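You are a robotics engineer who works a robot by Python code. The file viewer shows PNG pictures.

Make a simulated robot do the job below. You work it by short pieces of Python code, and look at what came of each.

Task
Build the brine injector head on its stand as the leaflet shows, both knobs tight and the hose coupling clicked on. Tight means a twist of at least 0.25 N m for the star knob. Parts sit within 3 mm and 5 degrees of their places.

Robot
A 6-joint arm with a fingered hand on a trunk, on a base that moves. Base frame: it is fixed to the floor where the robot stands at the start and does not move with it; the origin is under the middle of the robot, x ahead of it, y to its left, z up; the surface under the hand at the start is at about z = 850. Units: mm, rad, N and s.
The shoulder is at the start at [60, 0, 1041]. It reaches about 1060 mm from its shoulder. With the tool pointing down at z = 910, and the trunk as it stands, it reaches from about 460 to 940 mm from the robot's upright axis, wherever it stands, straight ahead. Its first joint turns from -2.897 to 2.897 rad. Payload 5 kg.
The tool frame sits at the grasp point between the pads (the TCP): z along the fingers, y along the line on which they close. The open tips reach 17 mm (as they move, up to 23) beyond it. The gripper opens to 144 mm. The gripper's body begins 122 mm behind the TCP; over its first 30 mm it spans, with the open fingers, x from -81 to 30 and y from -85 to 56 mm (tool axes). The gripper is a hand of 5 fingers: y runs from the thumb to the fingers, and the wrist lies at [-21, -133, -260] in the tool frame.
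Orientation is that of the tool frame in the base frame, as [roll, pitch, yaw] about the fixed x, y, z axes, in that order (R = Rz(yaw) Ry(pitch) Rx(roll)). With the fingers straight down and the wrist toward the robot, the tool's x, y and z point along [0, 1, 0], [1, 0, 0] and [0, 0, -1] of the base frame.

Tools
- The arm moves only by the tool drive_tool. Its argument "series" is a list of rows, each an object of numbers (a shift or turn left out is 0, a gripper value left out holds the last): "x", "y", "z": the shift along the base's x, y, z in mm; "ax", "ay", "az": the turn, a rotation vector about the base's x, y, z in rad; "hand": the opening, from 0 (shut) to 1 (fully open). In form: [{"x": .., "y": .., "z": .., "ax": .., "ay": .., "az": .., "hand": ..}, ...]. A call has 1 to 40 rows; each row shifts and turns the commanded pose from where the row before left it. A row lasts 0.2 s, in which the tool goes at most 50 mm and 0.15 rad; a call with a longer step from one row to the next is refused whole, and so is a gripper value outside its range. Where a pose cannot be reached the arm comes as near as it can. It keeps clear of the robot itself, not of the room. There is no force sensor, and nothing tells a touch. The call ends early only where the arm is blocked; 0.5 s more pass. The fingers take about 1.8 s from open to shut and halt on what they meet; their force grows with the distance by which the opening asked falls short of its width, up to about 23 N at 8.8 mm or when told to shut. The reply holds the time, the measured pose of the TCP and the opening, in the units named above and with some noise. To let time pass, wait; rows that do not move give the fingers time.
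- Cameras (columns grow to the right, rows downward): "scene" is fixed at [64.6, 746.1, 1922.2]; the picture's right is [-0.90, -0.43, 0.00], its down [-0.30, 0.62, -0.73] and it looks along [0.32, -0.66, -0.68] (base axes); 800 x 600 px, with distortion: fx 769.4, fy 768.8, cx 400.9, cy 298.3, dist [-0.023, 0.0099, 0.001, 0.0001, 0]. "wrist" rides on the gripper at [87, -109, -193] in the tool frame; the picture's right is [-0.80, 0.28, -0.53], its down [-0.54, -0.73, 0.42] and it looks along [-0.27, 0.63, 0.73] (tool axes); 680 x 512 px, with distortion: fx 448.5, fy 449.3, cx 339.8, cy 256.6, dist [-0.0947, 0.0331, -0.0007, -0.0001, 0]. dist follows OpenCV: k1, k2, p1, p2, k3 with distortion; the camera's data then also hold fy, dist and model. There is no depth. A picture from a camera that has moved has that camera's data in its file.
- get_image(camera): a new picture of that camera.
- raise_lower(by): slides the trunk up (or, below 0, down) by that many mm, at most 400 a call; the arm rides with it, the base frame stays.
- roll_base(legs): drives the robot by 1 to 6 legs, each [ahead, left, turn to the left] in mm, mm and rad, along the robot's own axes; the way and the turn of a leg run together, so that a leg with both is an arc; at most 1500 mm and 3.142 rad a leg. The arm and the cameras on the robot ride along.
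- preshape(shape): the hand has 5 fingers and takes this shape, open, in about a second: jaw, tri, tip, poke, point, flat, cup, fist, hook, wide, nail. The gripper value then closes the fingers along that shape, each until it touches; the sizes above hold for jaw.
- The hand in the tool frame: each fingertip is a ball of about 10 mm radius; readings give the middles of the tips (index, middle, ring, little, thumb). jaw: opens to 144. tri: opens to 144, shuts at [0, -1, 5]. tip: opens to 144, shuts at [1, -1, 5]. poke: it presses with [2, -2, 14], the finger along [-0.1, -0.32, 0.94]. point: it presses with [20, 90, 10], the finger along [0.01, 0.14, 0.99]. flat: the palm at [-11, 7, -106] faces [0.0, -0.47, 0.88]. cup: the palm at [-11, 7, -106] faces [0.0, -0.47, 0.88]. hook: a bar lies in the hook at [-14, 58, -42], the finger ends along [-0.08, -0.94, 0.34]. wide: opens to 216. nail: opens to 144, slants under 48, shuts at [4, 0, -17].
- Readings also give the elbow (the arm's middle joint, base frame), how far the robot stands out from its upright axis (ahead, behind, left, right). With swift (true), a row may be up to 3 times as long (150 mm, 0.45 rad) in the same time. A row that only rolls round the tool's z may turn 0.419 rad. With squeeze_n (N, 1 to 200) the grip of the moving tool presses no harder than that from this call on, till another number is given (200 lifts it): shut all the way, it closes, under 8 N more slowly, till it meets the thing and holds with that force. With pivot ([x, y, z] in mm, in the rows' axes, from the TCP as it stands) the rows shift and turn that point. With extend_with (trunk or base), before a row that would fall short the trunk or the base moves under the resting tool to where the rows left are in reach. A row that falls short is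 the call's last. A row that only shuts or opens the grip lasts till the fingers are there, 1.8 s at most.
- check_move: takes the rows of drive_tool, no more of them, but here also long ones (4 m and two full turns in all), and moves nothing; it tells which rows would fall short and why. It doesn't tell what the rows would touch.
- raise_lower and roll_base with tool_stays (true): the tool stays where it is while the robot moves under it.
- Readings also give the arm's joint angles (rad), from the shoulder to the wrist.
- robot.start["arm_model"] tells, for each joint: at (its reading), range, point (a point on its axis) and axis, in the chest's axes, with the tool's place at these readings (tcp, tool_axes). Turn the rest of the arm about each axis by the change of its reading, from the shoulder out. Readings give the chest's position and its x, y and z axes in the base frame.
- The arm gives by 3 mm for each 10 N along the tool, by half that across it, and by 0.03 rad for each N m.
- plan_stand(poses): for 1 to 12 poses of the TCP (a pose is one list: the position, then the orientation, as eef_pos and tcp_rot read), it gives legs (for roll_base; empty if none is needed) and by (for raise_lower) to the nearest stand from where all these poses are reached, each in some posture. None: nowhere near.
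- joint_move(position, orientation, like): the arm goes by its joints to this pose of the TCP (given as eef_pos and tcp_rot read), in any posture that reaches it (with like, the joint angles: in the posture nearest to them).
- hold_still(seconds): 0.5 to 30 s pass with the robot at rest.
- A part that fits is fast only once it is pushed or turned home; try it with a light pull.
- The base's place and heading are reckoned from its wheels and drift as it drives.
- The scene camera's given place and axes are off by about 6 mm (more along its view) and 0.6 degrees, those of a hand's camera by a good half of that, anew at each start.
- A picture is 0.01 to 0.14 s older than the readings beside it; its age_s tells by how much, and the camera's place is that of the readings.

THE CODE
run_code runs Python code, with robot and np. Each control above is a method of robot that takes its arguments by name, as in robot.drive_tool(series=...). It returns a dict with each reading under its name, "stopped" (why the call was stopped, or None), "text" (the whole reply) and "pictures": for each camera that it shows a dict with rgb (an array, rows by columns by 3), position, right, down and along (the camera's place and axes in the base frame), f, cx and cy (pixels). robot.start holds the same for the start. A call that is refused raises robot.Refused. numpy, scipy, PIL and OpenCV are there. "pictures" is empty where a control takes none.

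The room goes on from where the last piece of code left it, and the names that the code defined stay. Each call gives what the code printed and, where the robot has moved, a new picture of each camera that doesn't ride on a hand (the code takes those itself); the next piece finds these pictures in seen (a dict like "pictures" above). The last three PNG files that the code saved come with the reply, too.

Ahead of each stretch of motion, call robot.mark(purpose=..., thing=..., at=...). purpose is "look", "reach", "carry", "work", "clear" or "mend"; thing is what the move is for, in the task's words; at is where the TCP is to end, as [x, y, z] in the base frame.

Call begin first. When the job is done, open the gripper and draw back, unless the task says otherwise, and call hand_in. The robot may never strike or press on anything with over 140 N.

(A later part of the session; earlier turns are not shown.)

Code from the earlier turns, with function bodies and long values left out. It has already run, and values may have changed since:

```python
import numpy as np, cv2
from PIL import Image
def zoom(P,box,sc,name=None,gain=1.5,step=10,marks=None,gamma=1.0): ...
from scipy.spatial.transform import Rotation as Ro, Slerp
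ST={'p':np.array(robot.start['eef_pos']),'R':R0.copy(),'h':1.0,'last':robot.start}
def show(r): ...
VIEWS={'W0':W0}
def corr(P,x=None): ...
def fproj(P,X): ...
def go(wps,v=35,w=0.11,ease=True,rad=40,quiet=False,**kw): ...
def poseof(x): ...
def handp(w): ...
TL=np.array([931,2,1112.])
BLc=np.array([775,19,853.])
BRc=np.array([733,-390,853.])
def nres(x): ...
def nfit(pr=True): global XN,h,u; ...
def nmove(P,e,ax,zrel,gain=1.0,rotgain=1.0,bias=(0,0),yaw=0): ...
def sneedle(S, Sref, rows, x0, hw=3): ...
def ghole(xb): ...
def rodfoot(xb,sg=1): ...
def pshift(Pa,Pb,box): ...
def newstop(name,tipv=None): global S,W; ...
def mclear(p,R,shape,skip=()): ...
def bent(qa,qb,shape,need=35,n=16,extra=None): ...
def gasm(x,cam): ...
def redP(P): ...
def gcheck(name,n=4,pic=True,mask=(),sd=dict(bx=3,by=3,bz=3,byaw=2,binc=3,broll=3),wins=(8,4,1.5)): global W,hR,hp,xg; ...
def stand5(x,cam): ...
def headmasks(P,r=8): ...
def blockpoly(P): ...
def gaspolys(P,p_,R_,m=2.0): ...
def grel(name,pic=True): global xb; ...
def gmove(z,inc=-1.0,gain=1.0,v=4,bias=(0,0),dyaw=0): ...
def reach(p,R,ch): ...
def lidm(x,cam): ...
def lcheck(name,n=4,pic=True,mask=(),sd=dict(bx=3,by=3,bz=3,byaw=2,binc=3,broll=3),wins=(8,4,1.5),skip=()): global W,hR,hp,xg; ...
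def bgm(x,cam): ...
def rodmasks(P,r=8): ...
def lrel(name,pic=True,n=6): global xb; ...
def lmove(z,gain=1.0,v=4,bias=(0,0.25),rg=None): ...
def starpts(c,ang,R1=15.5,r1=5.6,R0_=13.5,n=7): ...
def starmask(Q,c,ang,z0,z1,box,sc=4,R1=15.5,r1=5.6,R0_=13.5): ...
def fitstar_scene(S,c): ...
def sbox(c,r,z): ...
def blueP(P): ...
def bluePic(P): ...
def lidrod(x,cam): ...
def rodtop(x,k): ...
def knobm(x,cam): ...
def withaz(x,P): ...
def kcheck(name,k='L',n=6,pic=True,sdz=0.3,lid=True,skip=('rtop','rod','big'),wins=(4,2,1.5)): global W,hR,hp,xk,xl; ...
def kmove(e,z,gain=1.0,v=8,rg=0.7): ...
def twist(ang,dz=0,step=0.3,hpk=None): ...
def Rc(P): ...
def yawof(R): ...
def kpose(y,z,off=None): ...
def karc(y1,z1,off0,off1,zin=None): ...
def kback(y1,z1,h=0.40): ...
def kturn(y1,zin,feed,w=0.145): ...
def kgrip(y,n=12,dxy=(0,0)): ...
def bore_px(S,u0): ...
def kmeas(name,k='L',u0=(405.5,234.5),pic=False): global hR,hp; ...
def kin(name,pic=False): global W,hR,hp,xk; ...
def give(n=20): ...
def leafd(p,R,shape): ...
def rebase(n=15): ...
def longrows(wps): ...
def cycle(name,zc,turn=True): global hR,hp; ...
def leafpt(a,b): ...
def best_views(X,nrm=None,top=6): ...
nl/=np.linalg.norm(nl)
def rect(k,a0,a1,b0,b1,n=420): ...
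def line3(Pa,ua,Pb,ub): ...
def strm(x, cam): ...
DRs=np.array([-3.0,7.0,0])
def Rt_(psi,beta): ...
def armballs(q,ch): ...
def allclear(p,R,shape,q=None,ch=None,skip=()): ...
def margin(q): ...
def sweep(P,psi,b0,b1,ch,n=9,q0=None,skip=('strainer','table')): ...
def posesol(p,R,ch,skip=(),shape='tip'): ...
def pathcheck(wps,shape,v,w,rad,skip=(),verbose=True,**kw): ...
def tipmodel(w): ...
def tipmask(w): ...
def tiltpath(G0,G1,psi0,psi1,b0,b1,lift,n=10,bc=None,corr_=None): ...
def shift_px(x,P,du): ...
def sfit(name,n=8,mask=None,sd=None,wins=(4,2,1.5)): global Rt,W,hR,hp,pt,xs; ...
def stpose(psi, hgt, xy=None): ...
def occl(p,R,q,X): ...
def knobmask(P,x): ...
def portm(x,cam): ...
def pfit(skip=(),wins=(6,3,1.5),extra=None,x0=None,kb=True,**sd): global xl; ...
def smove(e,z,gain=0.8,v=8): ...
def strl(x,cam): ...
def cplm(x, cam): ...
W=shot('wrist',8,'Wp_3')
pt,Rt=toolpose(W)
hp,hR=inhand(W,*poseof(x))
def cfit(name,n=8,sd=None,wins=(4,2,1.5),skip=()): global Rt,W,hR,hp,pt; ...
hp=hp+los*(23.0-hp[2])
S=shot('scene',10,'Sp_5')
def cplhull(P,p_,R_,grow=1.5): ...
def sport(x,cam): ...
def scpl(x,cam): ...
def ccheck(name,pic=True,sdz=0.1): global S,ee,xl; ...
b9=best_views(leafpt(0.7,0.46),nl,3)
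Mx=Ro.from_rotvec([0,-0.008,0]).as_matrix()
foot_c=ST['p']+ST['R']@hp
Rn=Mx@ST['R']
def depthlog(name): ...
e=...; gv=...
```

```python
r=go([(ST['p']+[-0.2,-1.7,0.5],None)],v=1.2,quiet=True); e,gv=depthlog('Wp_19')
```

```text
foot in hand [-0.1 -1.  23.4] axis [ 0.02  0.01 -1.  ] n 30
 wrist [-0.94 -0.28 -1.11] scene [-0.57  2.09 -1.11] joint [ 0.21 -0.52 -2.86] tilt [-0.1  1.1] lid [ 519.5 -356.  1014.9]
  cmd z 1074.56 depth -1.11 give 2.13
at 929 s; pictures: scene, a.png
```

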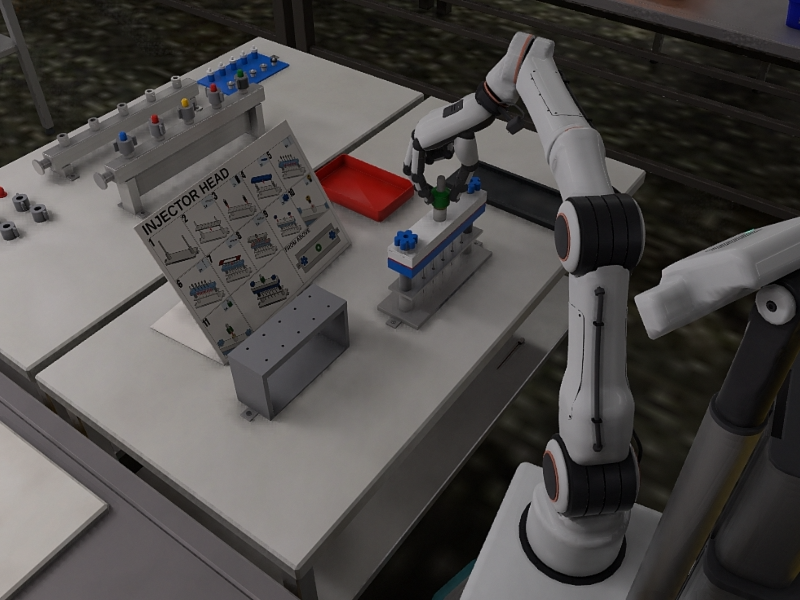

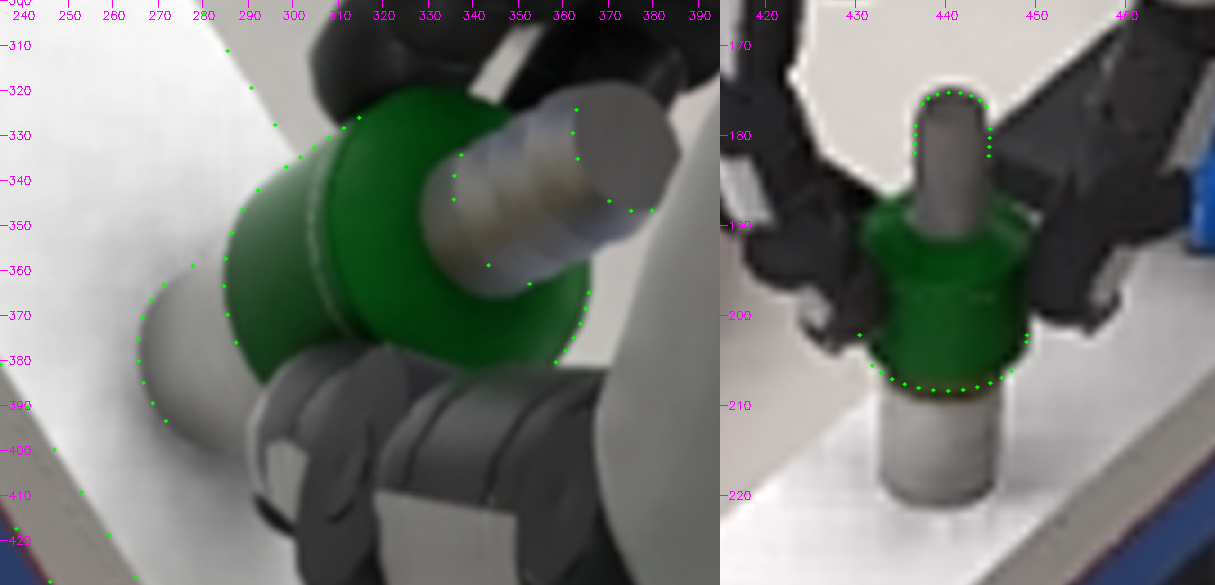

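```python
show(ST['last']); give()
r=go([(ST['p']+[0,-0.2,-2.5],None)],v=1.5); e,gv=depthlog('Wp_20'); give()
```

```text
t 928.7 pos [ 519.4 -355.8 1075.6] err [ 0.64 -2.07  1.04] rot err mrad [ 2.8 -1.3  3. ] w 23.3 stop None
  tips [[11.4, 19.5, 6.3], [-12.9, 21.1, 5.4], [-35.0, -5.4, -93.1], [-53.1, -7.6, -100.1], [0.7, -25.9, 3.3]] q [1.009, 0.314, 0.0, 1.251, 0.112, 1.728, -1.92]
  give mrad [ 0.4 -1.5 -0.5] pos [ 0.7 -2.4  0. ]
t 930.0 pos [ 521.3 -356.  1074.7] err [ 2.54 -2.07  2.64] rot err mrad [-1.6 -4.  -1. ] w 23.4 stop None
  tips [[11.4, 19.5, 6.3], [-13.9, 19.4, 5.0], [-35.0, -5.4, -93.1], [-53.1, -7.6, -100.1], [0.7, -25.9, 3.3]] q [1.007, 0.316, 0.0, 1.251, 0.115, 1.724, -1.92]
 foot in hand [-0.6 -0.9 23.5] axis [ 0.04  0.01 -1.  ] n 29
 wrist [-0.31 -1.1  -1.72] scene [-0.22  3.08 -1.72] joint [ 1.41 -1.47 -4.64] tilt [-0.6  2.3] lid [ 519.5 -355.9 1015.9]
  cmd z 1072.06 depth -1.72 give 4.02
  give mrad [-0.9 -1.7 -0.5] pos [ 1.2 -2.5  3. ]
at 930 s; pictures: scene, a.png
```

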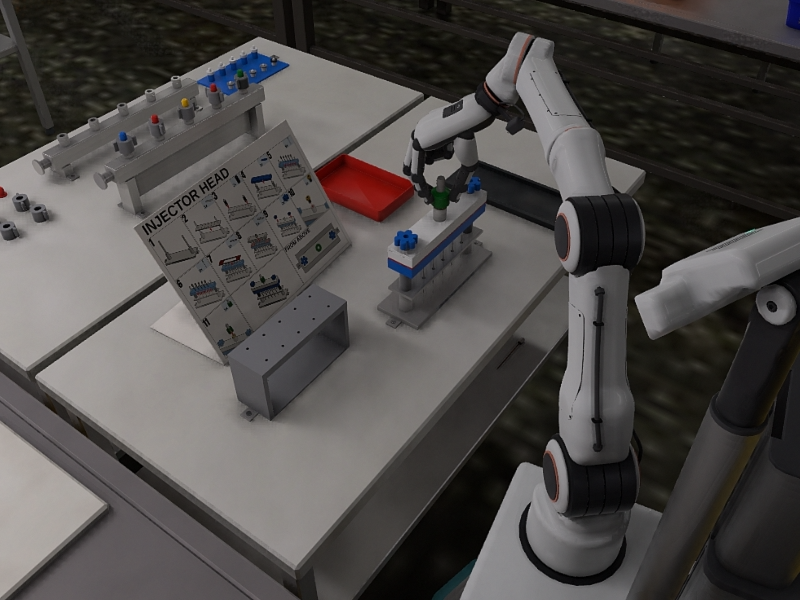

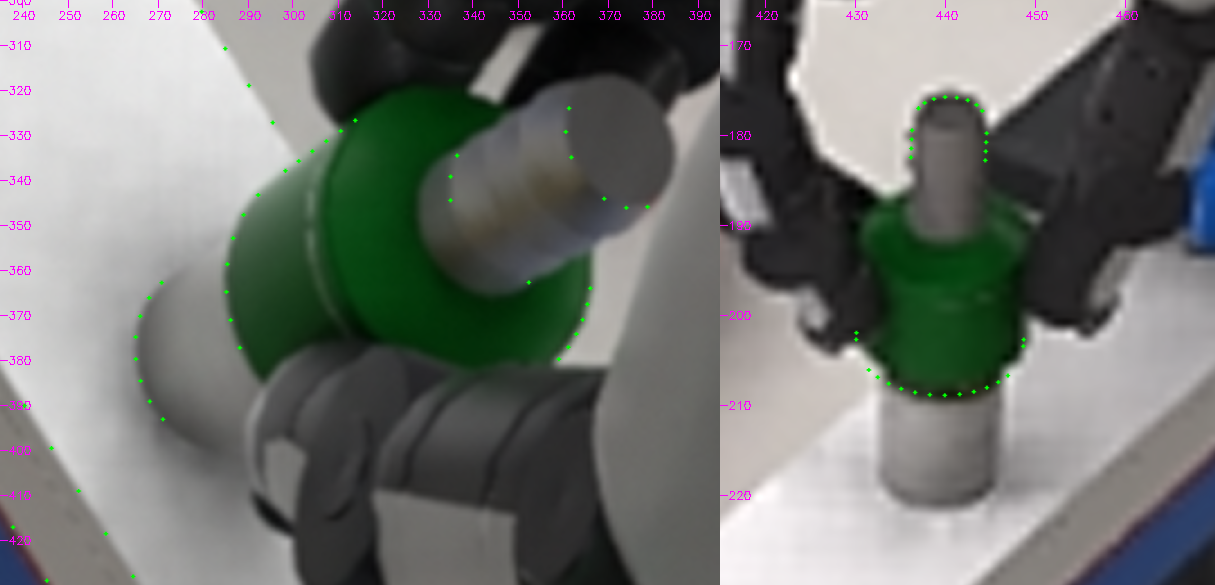

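```python
robot.mark(purpose='mend',thing='hose coupling, lifted off the rim edge',at=[520.,-354.,1092.])
r=go([(ST['p']+[0,0.3,21],None)],v=6); e,gv=depthlog('Wp_21')
a=zoom(W,(245,335,325,415),8,gain=1.7); b=zoom(S,(420,185,460,225),16,gain=1.6); Image.fromarray(np.hstack([a,b])).save('b.png')
```

```text
t 931.2 pos [ 520.2 -355.3 1091. ] err [ 1.44 -1.67 -2.06] rot err mrad [ 1.2  0.2 -2. ] w 23.0 stop None
  tips [[13.4, 18.4, 5.8], [-13.1, 21.7, 5.8], [-35.0, -5.4, -93.1], [-53.1, -7.6, -100.1], [0.7, -25.9, 3.3]] q [1.009, 0.323, 0.0, 1.199, 0.087, 1.778, -1.913]
 foot in hand [ 0.4 -0.9 23.5] axis [-0.    0.01 -1.  ] n 29
 wrist [-0.99  0.34 15.85] scene [ 0.2   0.64 15.85] joint [-0.22  0.22 15.31] tilt [ 0.1 -0.1] lid [ 520.6 -355.5 1015.4]
  cmd z 1093.06 depth 15.85 give 0.59
at 931 s; pictures: scene, a.png, b.png
```

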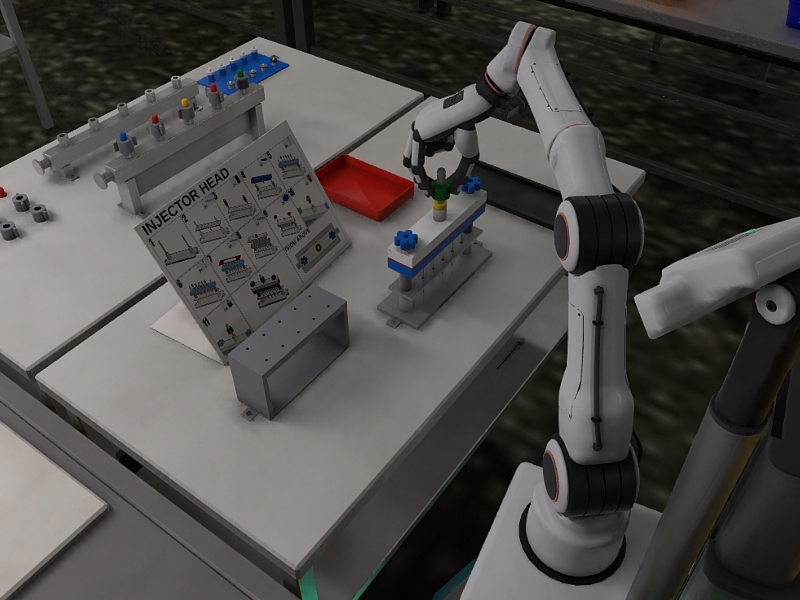

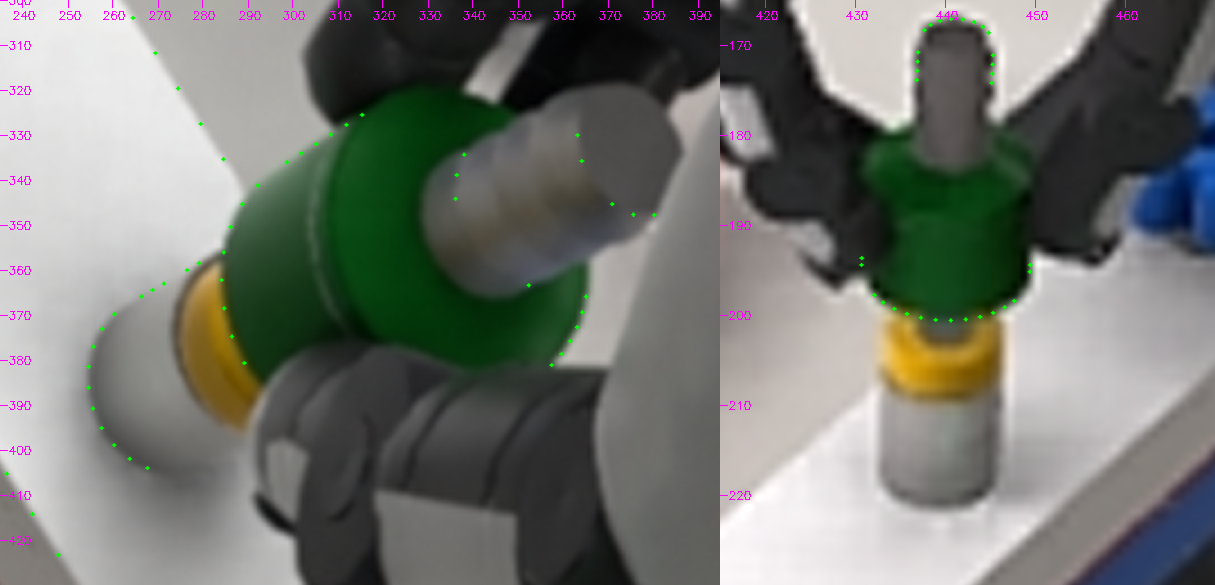

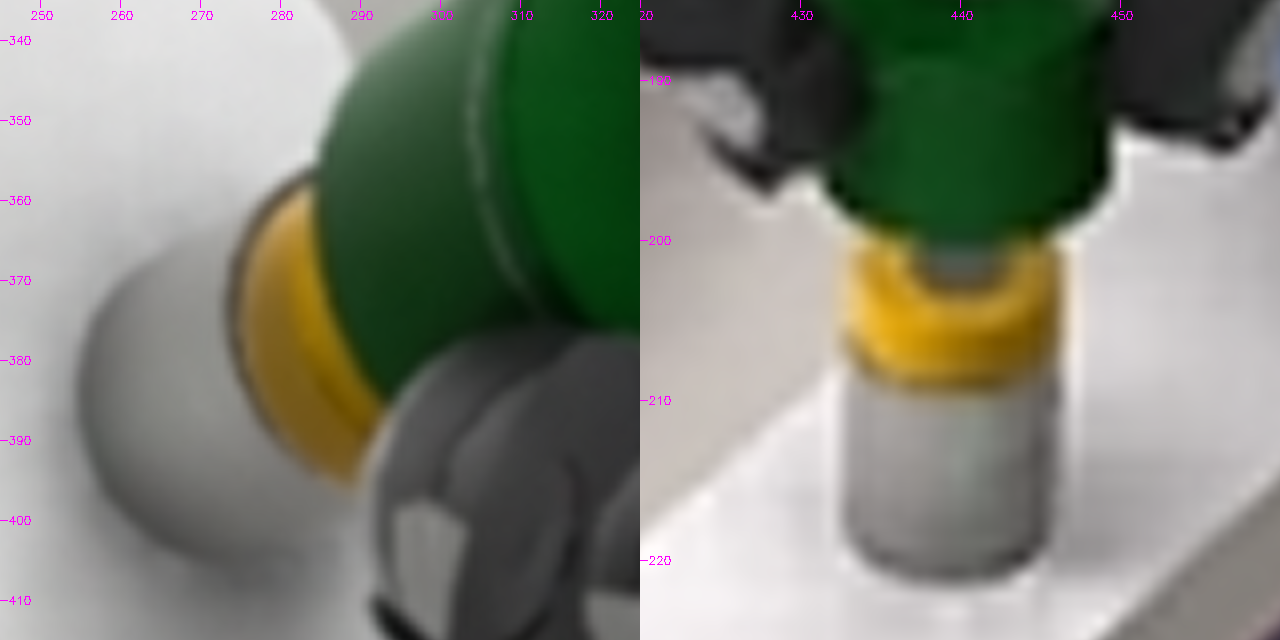

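```python
import io,contextlib
def lat(name):
    buf=io.StringIO()
    with contextlib.redirect_stdout(buf): ccheck(name,sdz=0.1)
    t_=buf.getvalue(); es=np.array([float(v) for v in t_.split('scene [')[1].split(']')[0].split()]); foot=pt+Rt@hp; p_,R_=poseof(xl); ew=foot-(p_+R_@[0,0,37.4])
    l=np.array([ew[:2]@[0.32,0.946],es[:2]@[0.92,0.38]]); gv=ew[2]-(ST['p'][2]-1077.7)
    print('l_w %.2f l_s %.2f depth %.2f (joint %.2f) cmd z %.2f give %.2f err z %.2f tilt'%(l[0],l[1],ew[2],ee[2],ST['p'][2],gv,pt[2]-ST['p'][2]),np.degrees((Rt@hR)[:2,2]).round(1),'in hand',hp.round(1),hR[:2,2].round(3)); return l,ew[2],gv
LM=np.linalg.inv([[0.32,0.946],[0.92,0.38]])
d=LM@(np.array([-1.55,0.4])-[0.0,0.43])
robot.mark(purpose='work',thing='hose coupling, pressed on',at=[520.,-354.,1052.])
r=go([(ST['p']+[0.85*d[0],0.85*d[1],-14],None)],v=5,quiet=True); l,dep,gv=lat('Wp_22')
```

```text
l_w -1.26 l_s 0.85 depth 1.35 (joint 0.60) cmd z 1079.06 give -0.00 err z -1.16 tilt [ 0.4 -0.2] in hand [ 0.4 -1.  23.5] [-0.    0.01]
at 933 s; pictures: scene, a.png
```

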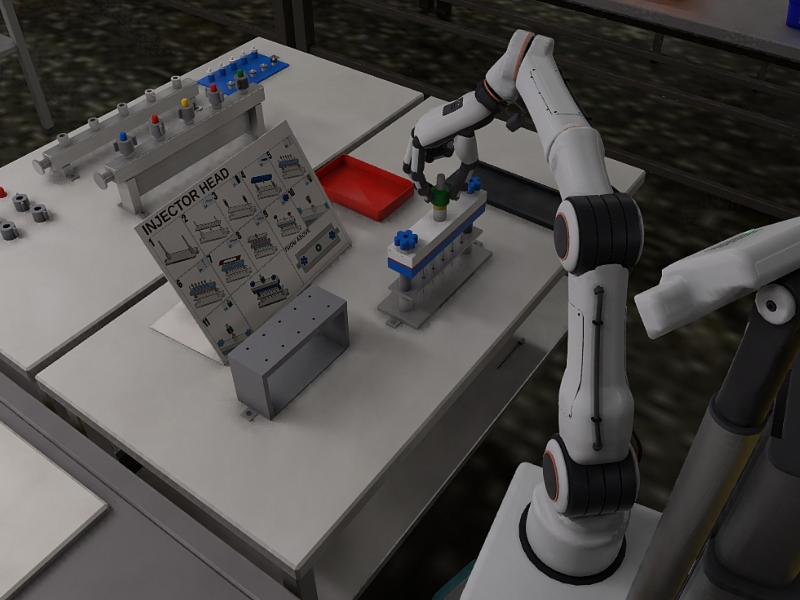

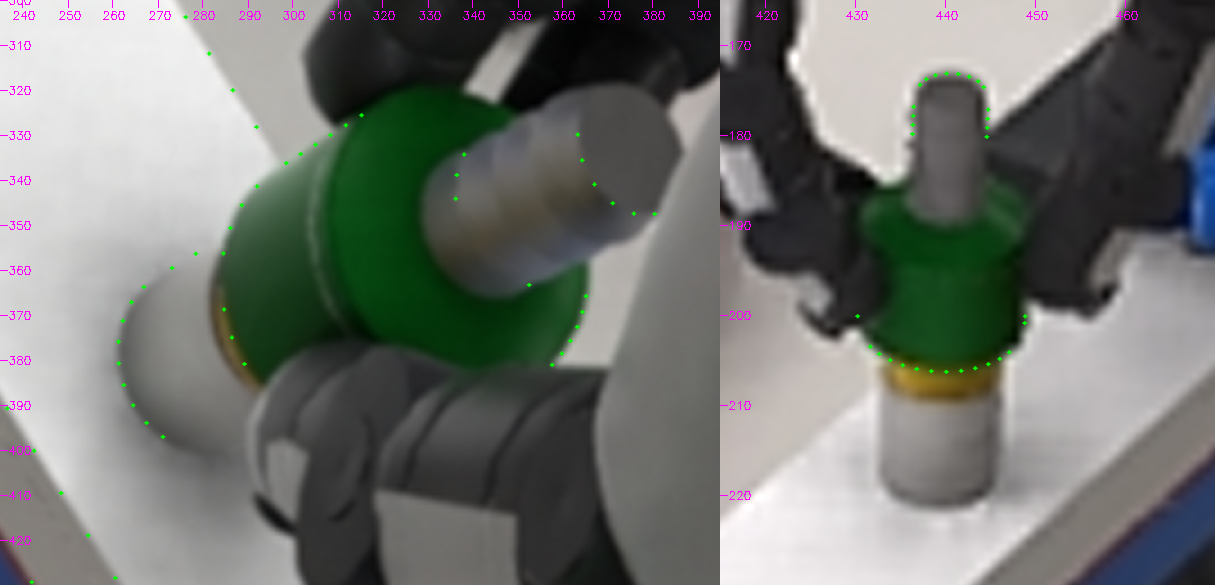

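```python
d=LM@(np.array([-1.55,0.4])-l)
r=go([(ST['p']+[d[0],d[1],-5.5],None)],v=2.5,quiet=True); l,dep,gv=lat('Wp_23')
```

```text
l_w -2.00 l_s -0.43 depth -4.74 (joint -5.96) cmd z 1073.56 give -0.59 err z -2.77 tilt [ 0.4 -0.2] in hand [ 0.4 -1.  23.5] [-0.    0.01]
at 934 s; pictures: scene, a.png
```

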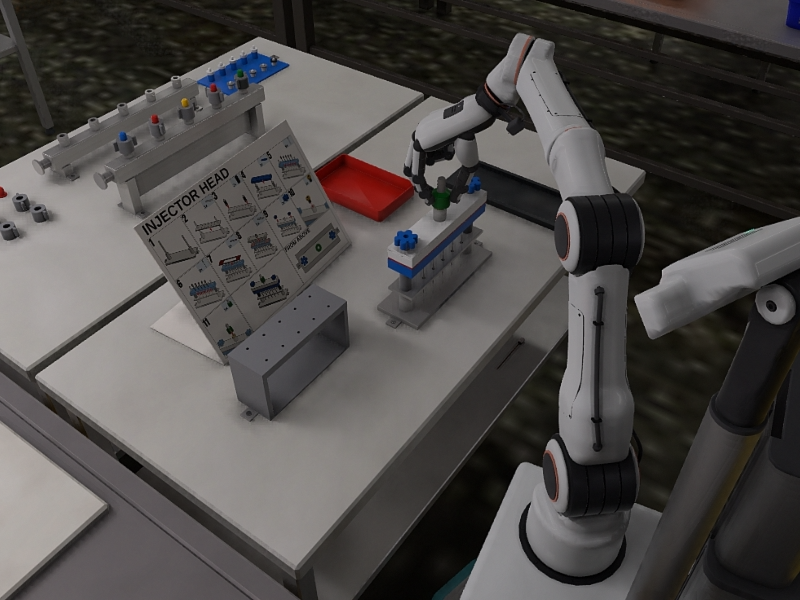

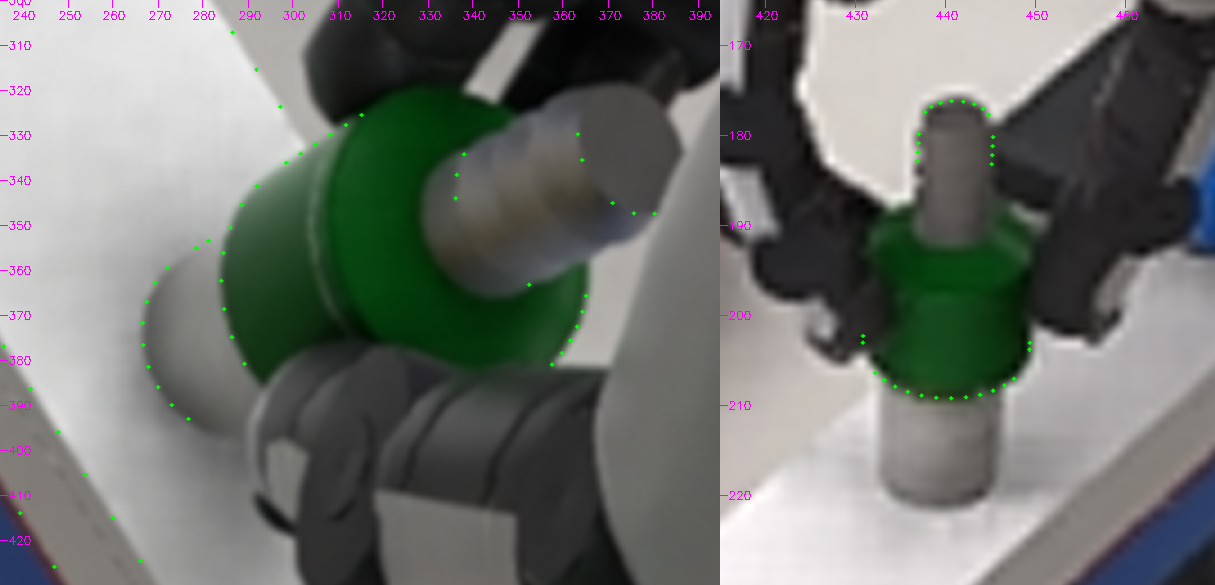

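```python
d=0.85*LM@(np.array([-1.0,0.4])-l)
r=go([(ST['p']+[d[0],d[1],-2.5],None),(ST['p']+[d[0],d[1],-8.5],None)],v=3,rad=1,quiet=True); l,dep,gv=lat('Wp_24')
if gv<1.2:
    d=0.6*LM@(np.array([-1.0,0.4])-l)
    r=go([(ST['p']+[d[0],d[1],1059.5-ST['p'][2]],None)],v=3,quiet=True); l,dep,gv=lat('Wp_25')
```

```text
l_w -0.71 l_s 0.83 depth -13.69 (joint -14.38) cmd z 1065.06 give -1.05 err z -2.10 tilt [ 0.4 -0.2] in hand [ 0.4 -1.  23.5] [-0.    0.01]
l_w -0.39 l_s 0.89 depth -18.97 (joint -19.80) cmd z 1059.50 give -0.77 err z -2.56 tilt [ 0.4 -0. ] in hand [ 0.4 -1.  23.5] [-0.    0.01]
at 936 s; pictures: scene, a.png
```

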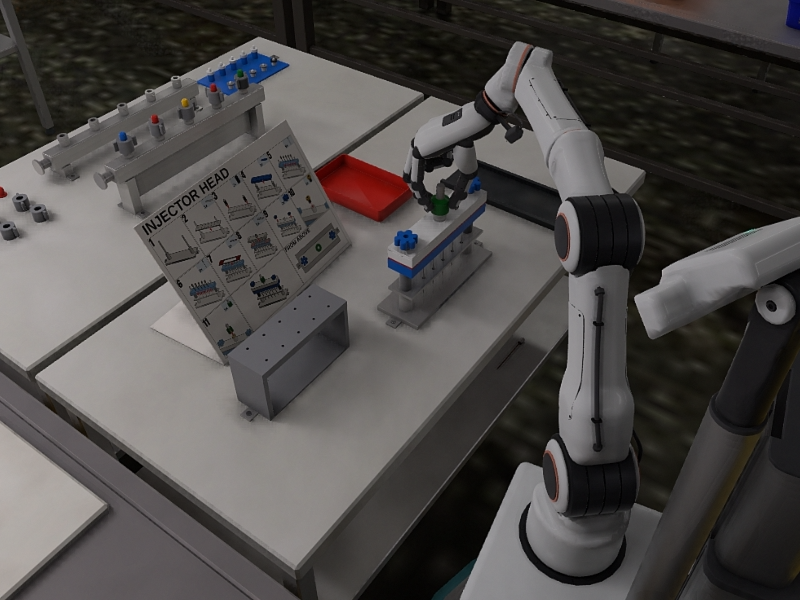

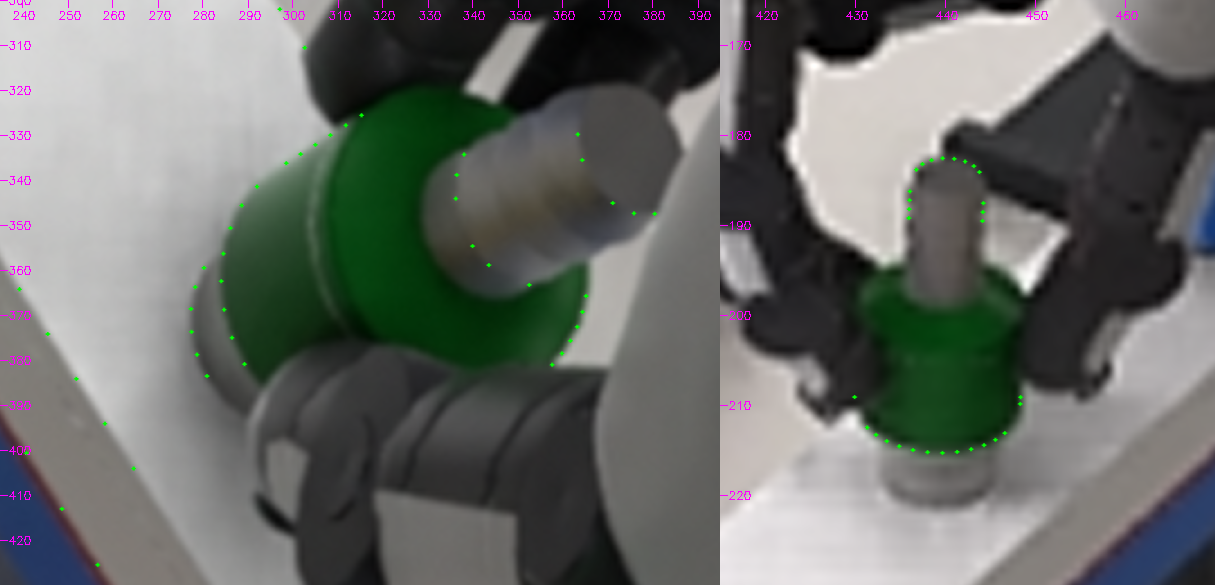

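```python
d=0.6*LM@(np.array([-1.0,0.4])-l)
for i in range(5):
    r=go([(ST['p']+[d[0]*(i==0),d[1]*(i==0),-1.5],None)],v=2,quiet=True); l,dep,gv=lat('Wp_%d'%(26+i))
```

```text
l_w -1.16 l_s 0.00 depth -20.21 (joint -20.88) cmd z 1058.00 give -0.51 err z -2.30 tilt [ 0.6 -0.1] in hand [ 0.4 -1.1 23.6] [-0.    0.02]
l_w -1.22 l_s 0.06 depth -21.10 (joint -21.90) cmd z 1056.50 give 0.10 err z -1.16 tilt [ 0.6 -0.1] in hand [ 0.4 -1.1 23.6] [-0.    0.02]
l_w -1.63 l_s 0.48 depth -22.85 (joint -23.60) cmd z 1055.00 give -0.15 err z -2.32 tilt [ 0.4 -0. ] in hand [ 0.4 -1.  23.6] [0.   0.01]
l_w -1.47 l_s 0.47 depth -23.06 (joint -23.67) cmd z 1053.50 give 1.14 err z -0.97 tilt [0.1 0.2] in hand [ 0.2 -0.9 23.6] [0.   0.01]
l_w -1.55 l_s 0.20 depth -23.09 (joint -23.62) cmd z 1052.00 give 2.61 err z 0.95 tilt [0.2 0.2] in hand [ 0.2 -0.8 23.5] [0.   0.01]
at 938 s; pictures: scene, a.png
```

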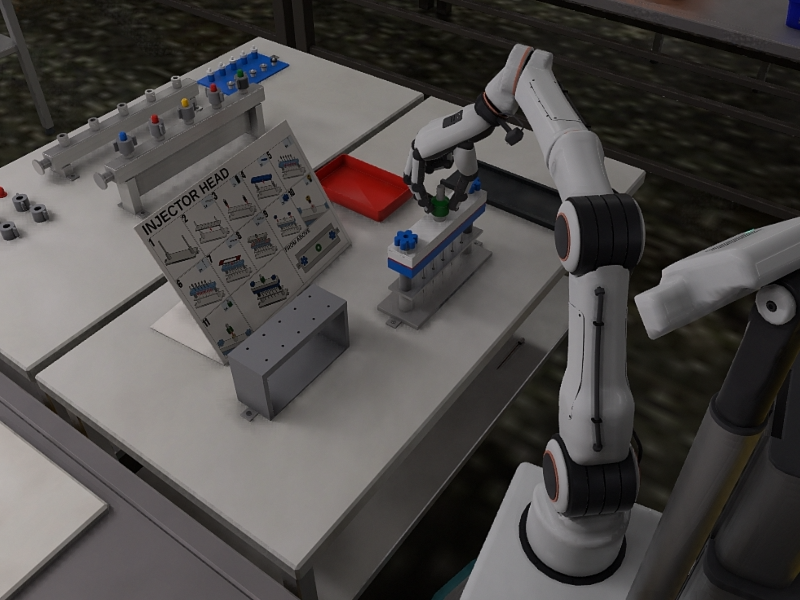

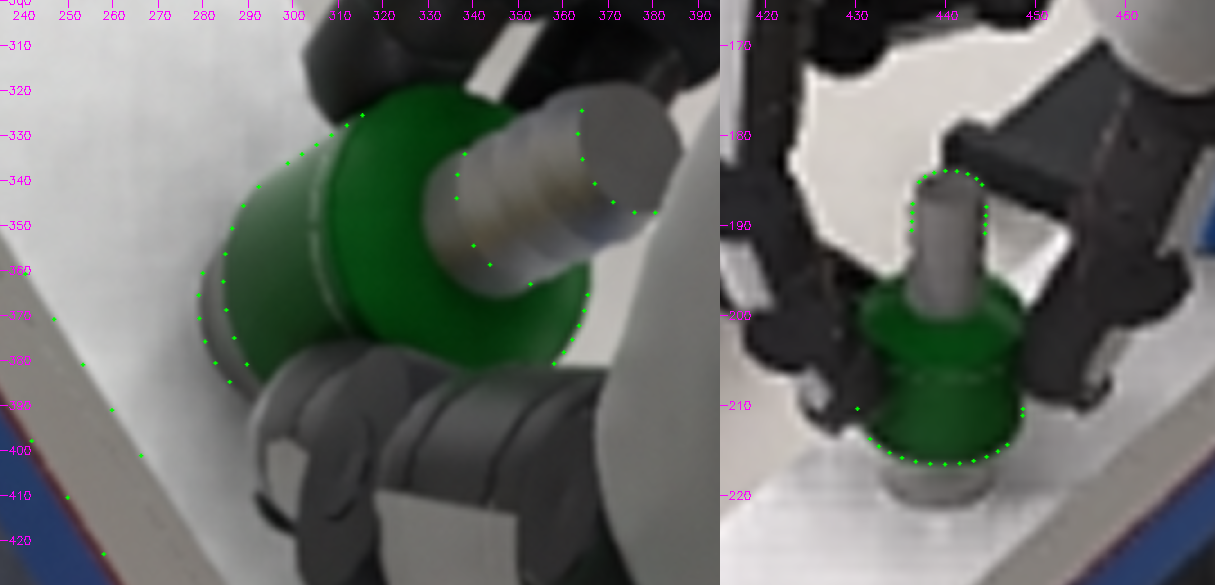

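```python
def lat(name,sdz=0.1):
    buf=io.StringIO()
    with contextlib.redirect_stdout(buf): ccheck(name,sdz=sdz)
    t_=buf.getvalue(); es=np.array([float(v) for v in t_.split('scene [')[1].split(']')[0].split()]); foot=pt+Rt@hp; p_,R_=poseof(xl); ew=foot-(p_+R_@[0,0,37.4])
    l=np.array([ew[:2]@[0.32,0.946],es[:2]@[0.92,0.38]]); gv=pt[2]-ST['p'][2]+2.1
    print('l_w %.2f l_s %.2f depth %.2f (joint %.2f) cmd z %.2f give %.2f tilt'%(l[0],l[1],ew[2],ee[2],ST['p'][2],gv),np.degrees((Rt@hR)[:2,2]).round(1),'in hand',hp.round(1),hR[:2,2].round(3)); return l,ee[2],gv
for i,dz in enumerate((6,4,3.5)):
    r=go([(ST['p']+[0,0,-dz],None)],v=2.5,quiet=True) if i<1 else None
    if r is None:
        n_=2; r=robot.drive_tool(series=[dict(z=-dz/n_)]*n_); ST['p']=ST['p']+[0,0,-dz]; ST['last']=r
        if r['stopped']: print('stopped',r['text'][:300])
    l,dep,gv=lat('Wp_%d'%(31+i),sdz=1.0)
    if dep<-24.6 or hp[2]<21.5 or r['stopped']: break
```

```text
l_w -1.47 l_s 0.14 depth -22.64 (joint -23.58) cmd z 1046.00 give 8.99 tilt [-0.2  0.3] in hand [ 0.2 -1.1 22.4] [0.01 0.01]
l_w -1.27 l_s 0.19 depth -22.71 (joint -23.50) cmd z 1042.00 give 11.78 tilt [-0.3  0.3] in hand [ 0.1 -1.1 22. ] [0.   0.01]
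l_w -1.42 l_s 0.12 depth -22.87 (joint -23.62) cmd z 1038.50 give 14.09 tilt [-0.5  0.4] in hand [ 0.1 -1.1 21.6] [0.   0.01]
at 941 s; pictures: scene, a.png
```

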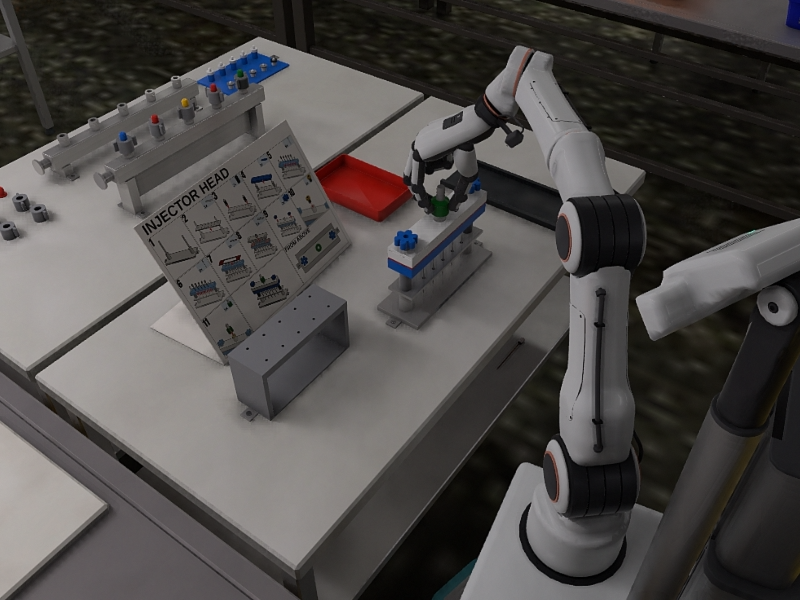

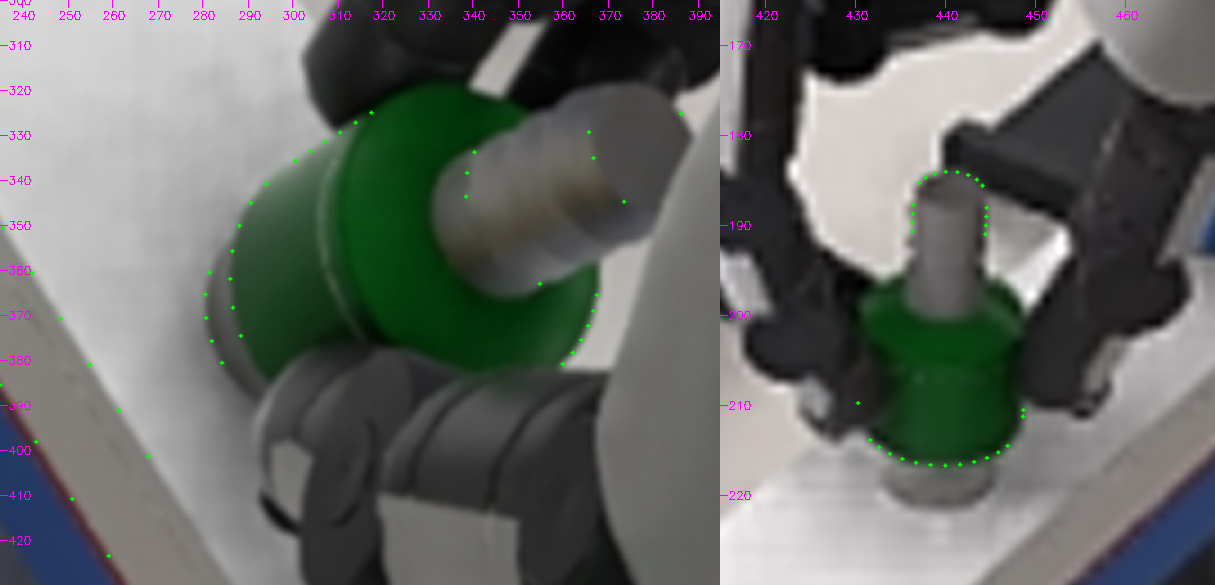

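```python
robot.mark(purpose='work',thing='hose coupling, light pull to check',at=[520.,-354.,1054.])
r=go([(ST['p']+[0,0,13],None)],v=3.5,quiet=True); l,dep,gv=lat('Wp_34',sdz=1.0)
for i in range(4):
    r=robot.drive_tool(series=[dict(z=1.2)]); ST['p']=ST['p']+[0,0,1.2]; ST['last']=r
    l,dep,gv=lat('Wp_%d'%(35+i),sdz=0.5)
    if gv<-1.1 or dep>-22.7: break
```

```text
l_w -1.53 l_s -0.14 depth -22.41 (joint -23.53) cmd z 1051.50 give 2.10 tilt [-0.2  0.4] in hand [ 0.2 -1.3 21.9] [0.01 0.01]
l_w -1.53 l_s -0.04 depth -22.16 (joint -23.53) cmd z 1052.70 give 1.06 tilt [-0.1  0.4] in hand [ 0.2 -1.4 21.9] [0.01 0.01]
l_w -1.30 l_s 0.08 depth -21.71 (joint -23.30) cmd z 1053.90 give 1.43 tilt [-0.   0.4] in hand [ 0.2 -1.4 22. ] [0.01 0.01]
l_w -1.03 l_s 0.28 depth -21.68 (joint -22.97) cmd z 1055.10 give 0.44 tilt [ 0.5 -0.1] in hand [ 0.4 -1.4 22.2] [-0.    0.01]
l_w -1.70 l_s -0.41 depth -20.79 (joint -21.90) cmd z 1056.30 give -0.24 tilt [ 0.6 -0.3] in hand [ 0.4 -1.3 22.3] [-0.    0.02]
at 943 s; pictures: scene, a.png
```

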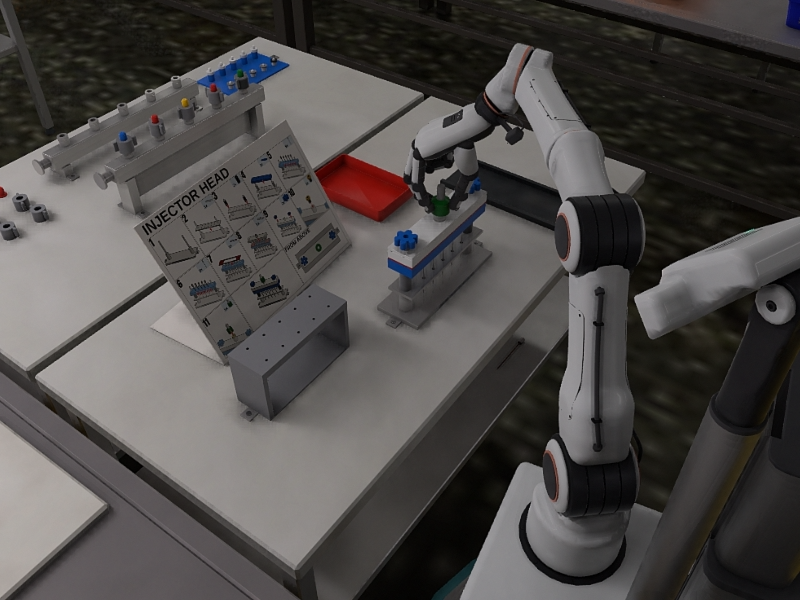

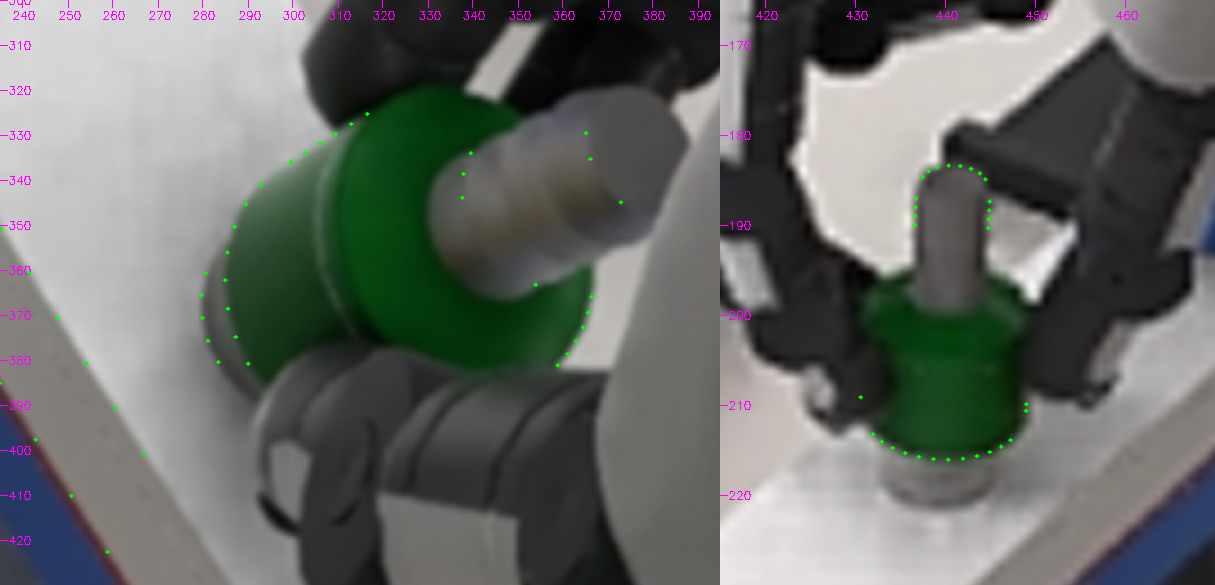

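```python
def rectf(k,a0,a1,b0,b1,res=0.12,dr=True):
    P=VIEWS[k]; La=np.linalg.norm(BRc-BLc); Lb=np.linalg.norm(TL-BLc); na=int((a1-a0)*La/res); nb=int((b1-b0)*Lb/res)
    A,B=np.meshgrid(np.linspace(a0,a1,na),np.linspace(b1,b0,nb)); X=leafpt(A.ravel(),B.ravel())+(DRs*[0,1,0] if dr else 0); u=fproj(corr(P),X).reshape(nb,na,2).astype(np.float32)
    im=cv2.remap(P.get('fl',P['rgb']).astype(np.float32),u[...,0],u[...,1],cv2.INTER_LANCZOS4); return im*230/max(np.percentile(im,85),1), (u[...,0].min()>2 and u[...,1].min()>2 and u[...,0].max()<677 and u[...,1].max()<509)
keys=[k for k in VIEWS if VIEWS[k]['rgb'].shape[1]==680]
cands=[]
for k in keys:
    Q=corr(VIEWS[k]); X=leafpt(0.33,0.22); d=X-Q['position']
    if d@Q['along']<50: continue
    u=fproj(Q,X).ravel()
    if 25<u[0]<655 and 12<u[1]<490 and cv2.pointPolygonTest(handp(70).astype(np.float32),(float(u[0]),float(u[1])),True)<-15:
        cands.append((round(np.linalg.norm(d)/np.sqrt(abs(d@nl)/np.linalg.norm(d))*(d@Q['along']/np.linalg.norm(d))**1.5),k,u.round().tolist()))
cands.sort(); print(cands[:45])
ims=[np.clip(rectf(c_[1],0.24,0.44,0.08,0.33,0.25)[0],0,255).astype(np.uint8) for c_ in cands[:24:2]]
Image.fromarray(np.vstack([np.hstack(ims[i:i+4]) for i in (0,4,8)])).save('a.png')
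```

```text
[(355, 'Wl9', [85.0, 18.0]), (358, 'Wk17', [100.0, 16.0]), (362, 'Wh6', [88.0, 20.0]), (365, 'Wl8', [84.0, 28.0]), (368, 'Wk16', [99.0, 30.0]), (370, 'Wh5', [88.0, 29.0]), (372, 'Wl7', [82.0, 36.0]), (374, 'Wh4', [84.0, 34.0]), (374, 'Wk15', [103.0, 34.0]), (374, 'Wl6', [79.0, 41.0]), (379, 'Wf1', [49.0, 45.0]), (381, 'Wk14', [101.0, 42.0]), (387, 'Wl5', [84.0, 46.0]), (388, 'Wk12', [95.0, 48.0]), (390, 'Wk13', [101.0, 51.0]), (393, 'W7', [581.0, 139.0]), (401, 'Nm', [34.0, 79.0]), (443, 'Wm0', [76.0, 98.0]), (445, 'Wn0', [322.0, 216.0]), (447, 'Wg4', [210.0, 117.0]), (453, 'W11', [563.0, 103.0]), (458, 'Wg3', [206.0, 124.0]), (463, 'Wm9', [249.0, 125.0]), (464, 'Wg2', [203.0, 126.0]), (470, 'Nc', [129.0, 136.0]), (470, 'Wlost', [129.0, 136.0]), (470, 'w_now', [129.0, 136.0]), (517, 'We6', [240.0, 410.0]), (521, 'Wp_33', [265.0, 82.0]), (522, 'Wp_32', [265.0, 83.0]), (523, 'Wp_13', [266.0, 83.0]), (524, 'Wp_29', [266.0, 84.0]), (524, 'Wp_31', [266.0, 84.0]), (524, 'Wp_36', [266.0, 83.0]), (525, 'Wp_11', [269.0, 83.0]), (525, 'Wp_12', [268.0, 83.0]), (525, 'Wp_28', [266.0, 84.0]), (525, 'Wp_30', [267.0, 84.0]), (525, 'Wp_34', [268.0, 83.0]), (525, 'Wp_35', [268.0, 83.0]), (525, 'Wp_37', [266.0, 83.0]), (526, 'Wp_38', [267.0, 85.0]), (527, 'Wp_14', [268.0, 83.0]), (527, 'Wp_25', [265.0, 86.0]), (528, 'Wp_15', [267.0, 86.0])]
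at 943 s; pictures: a.png
```

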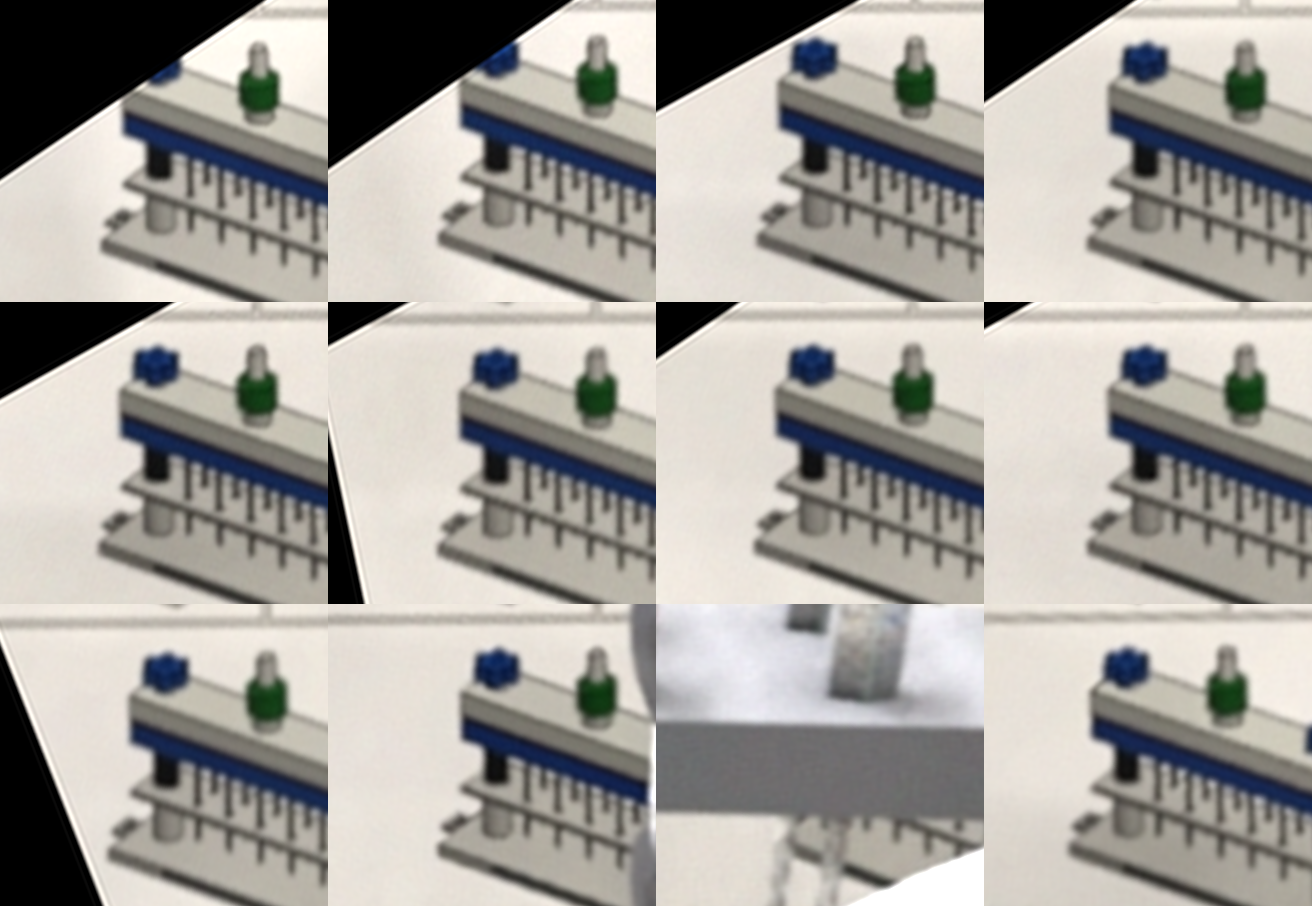

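```python
ks=[c_[1] for c_ in cands[:15]]; res=0.08
A0,A1,B0,B1=0.345,0.455,0.19,0.32
ref=rectf('Wk14',A0,A1,B0,B1,res)[0]; acc=[]; g_=lambda im: cv2.GaussianBlur(im.mean(2).astype(np.float32),(0,0),3)
for k in ks:
    im=rectf(k,A0,A1,B0,B1,res)[0]; 
    if (im.mean(2)<1).mean()>0.02: continue
    wm=np.eye(2,3,dtype=np.float32)
    try: cc,wm=cv2.findTransformECC(g_(ref),g_(im),wm,cv2.MOTION_TRANSLATION,(3,200,1e-6))
    except Exception as ex: continue
    if cc>0.95: acc.append(cv2.warpAffine(im,wm,ref.shape[1::-1],flags=cv2.INTER_CUBIC|cv2.WARP_INVERSE_MAP,borderMode=cv2.BORDER_REPLICATE))
av=np.mean(acc,0); print(len(acc),av.shape)
sh_=av.copy()
for it in range(25): sh_=sh_*cv2.GaussianBlur(av/np.maximum(cv2.GaussianBlur(sh_,(0,0),6.0),1),(0,0),6.0)
def grid(im,sc=1.3):
    im=cv2.resize(np.clip(im,0,255).astype(np.uint8),None,fx=sc,fy=sc,interpolation=cv2.INTER_CUBIC)
    for y in range(0,int(im.shape[0]/sc),25): cv2.line(im,(0,int(y*sc)),(8,int(y*sc)),(255,0,255),1); cv2.putText(im,str(y),(9,int(y*sc)+4),0,.35,(255,0,255),1)
    for x in range(50,int(im.shape[1]/sc),50): cv2.line(im,(int(x*sc),0),(int(x*sc),8),(255,0,255),1); cv2.putText(im,str(x),(int(x*sc)-8,20),0,.35,(255,0,255),1)
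    return im
Image.fromarray(np.hstack([grid(av),grid(sh_)])).save('a.png')
Image.fromarray(grid(rectf('Wp5',0.6,0.79,0.3,0.6,0.1,dr=False)[0],1.1)).save('b.png')
```

```text
12 (492, 565, 3)
at 943 s; pictures: a.png, b.png
```

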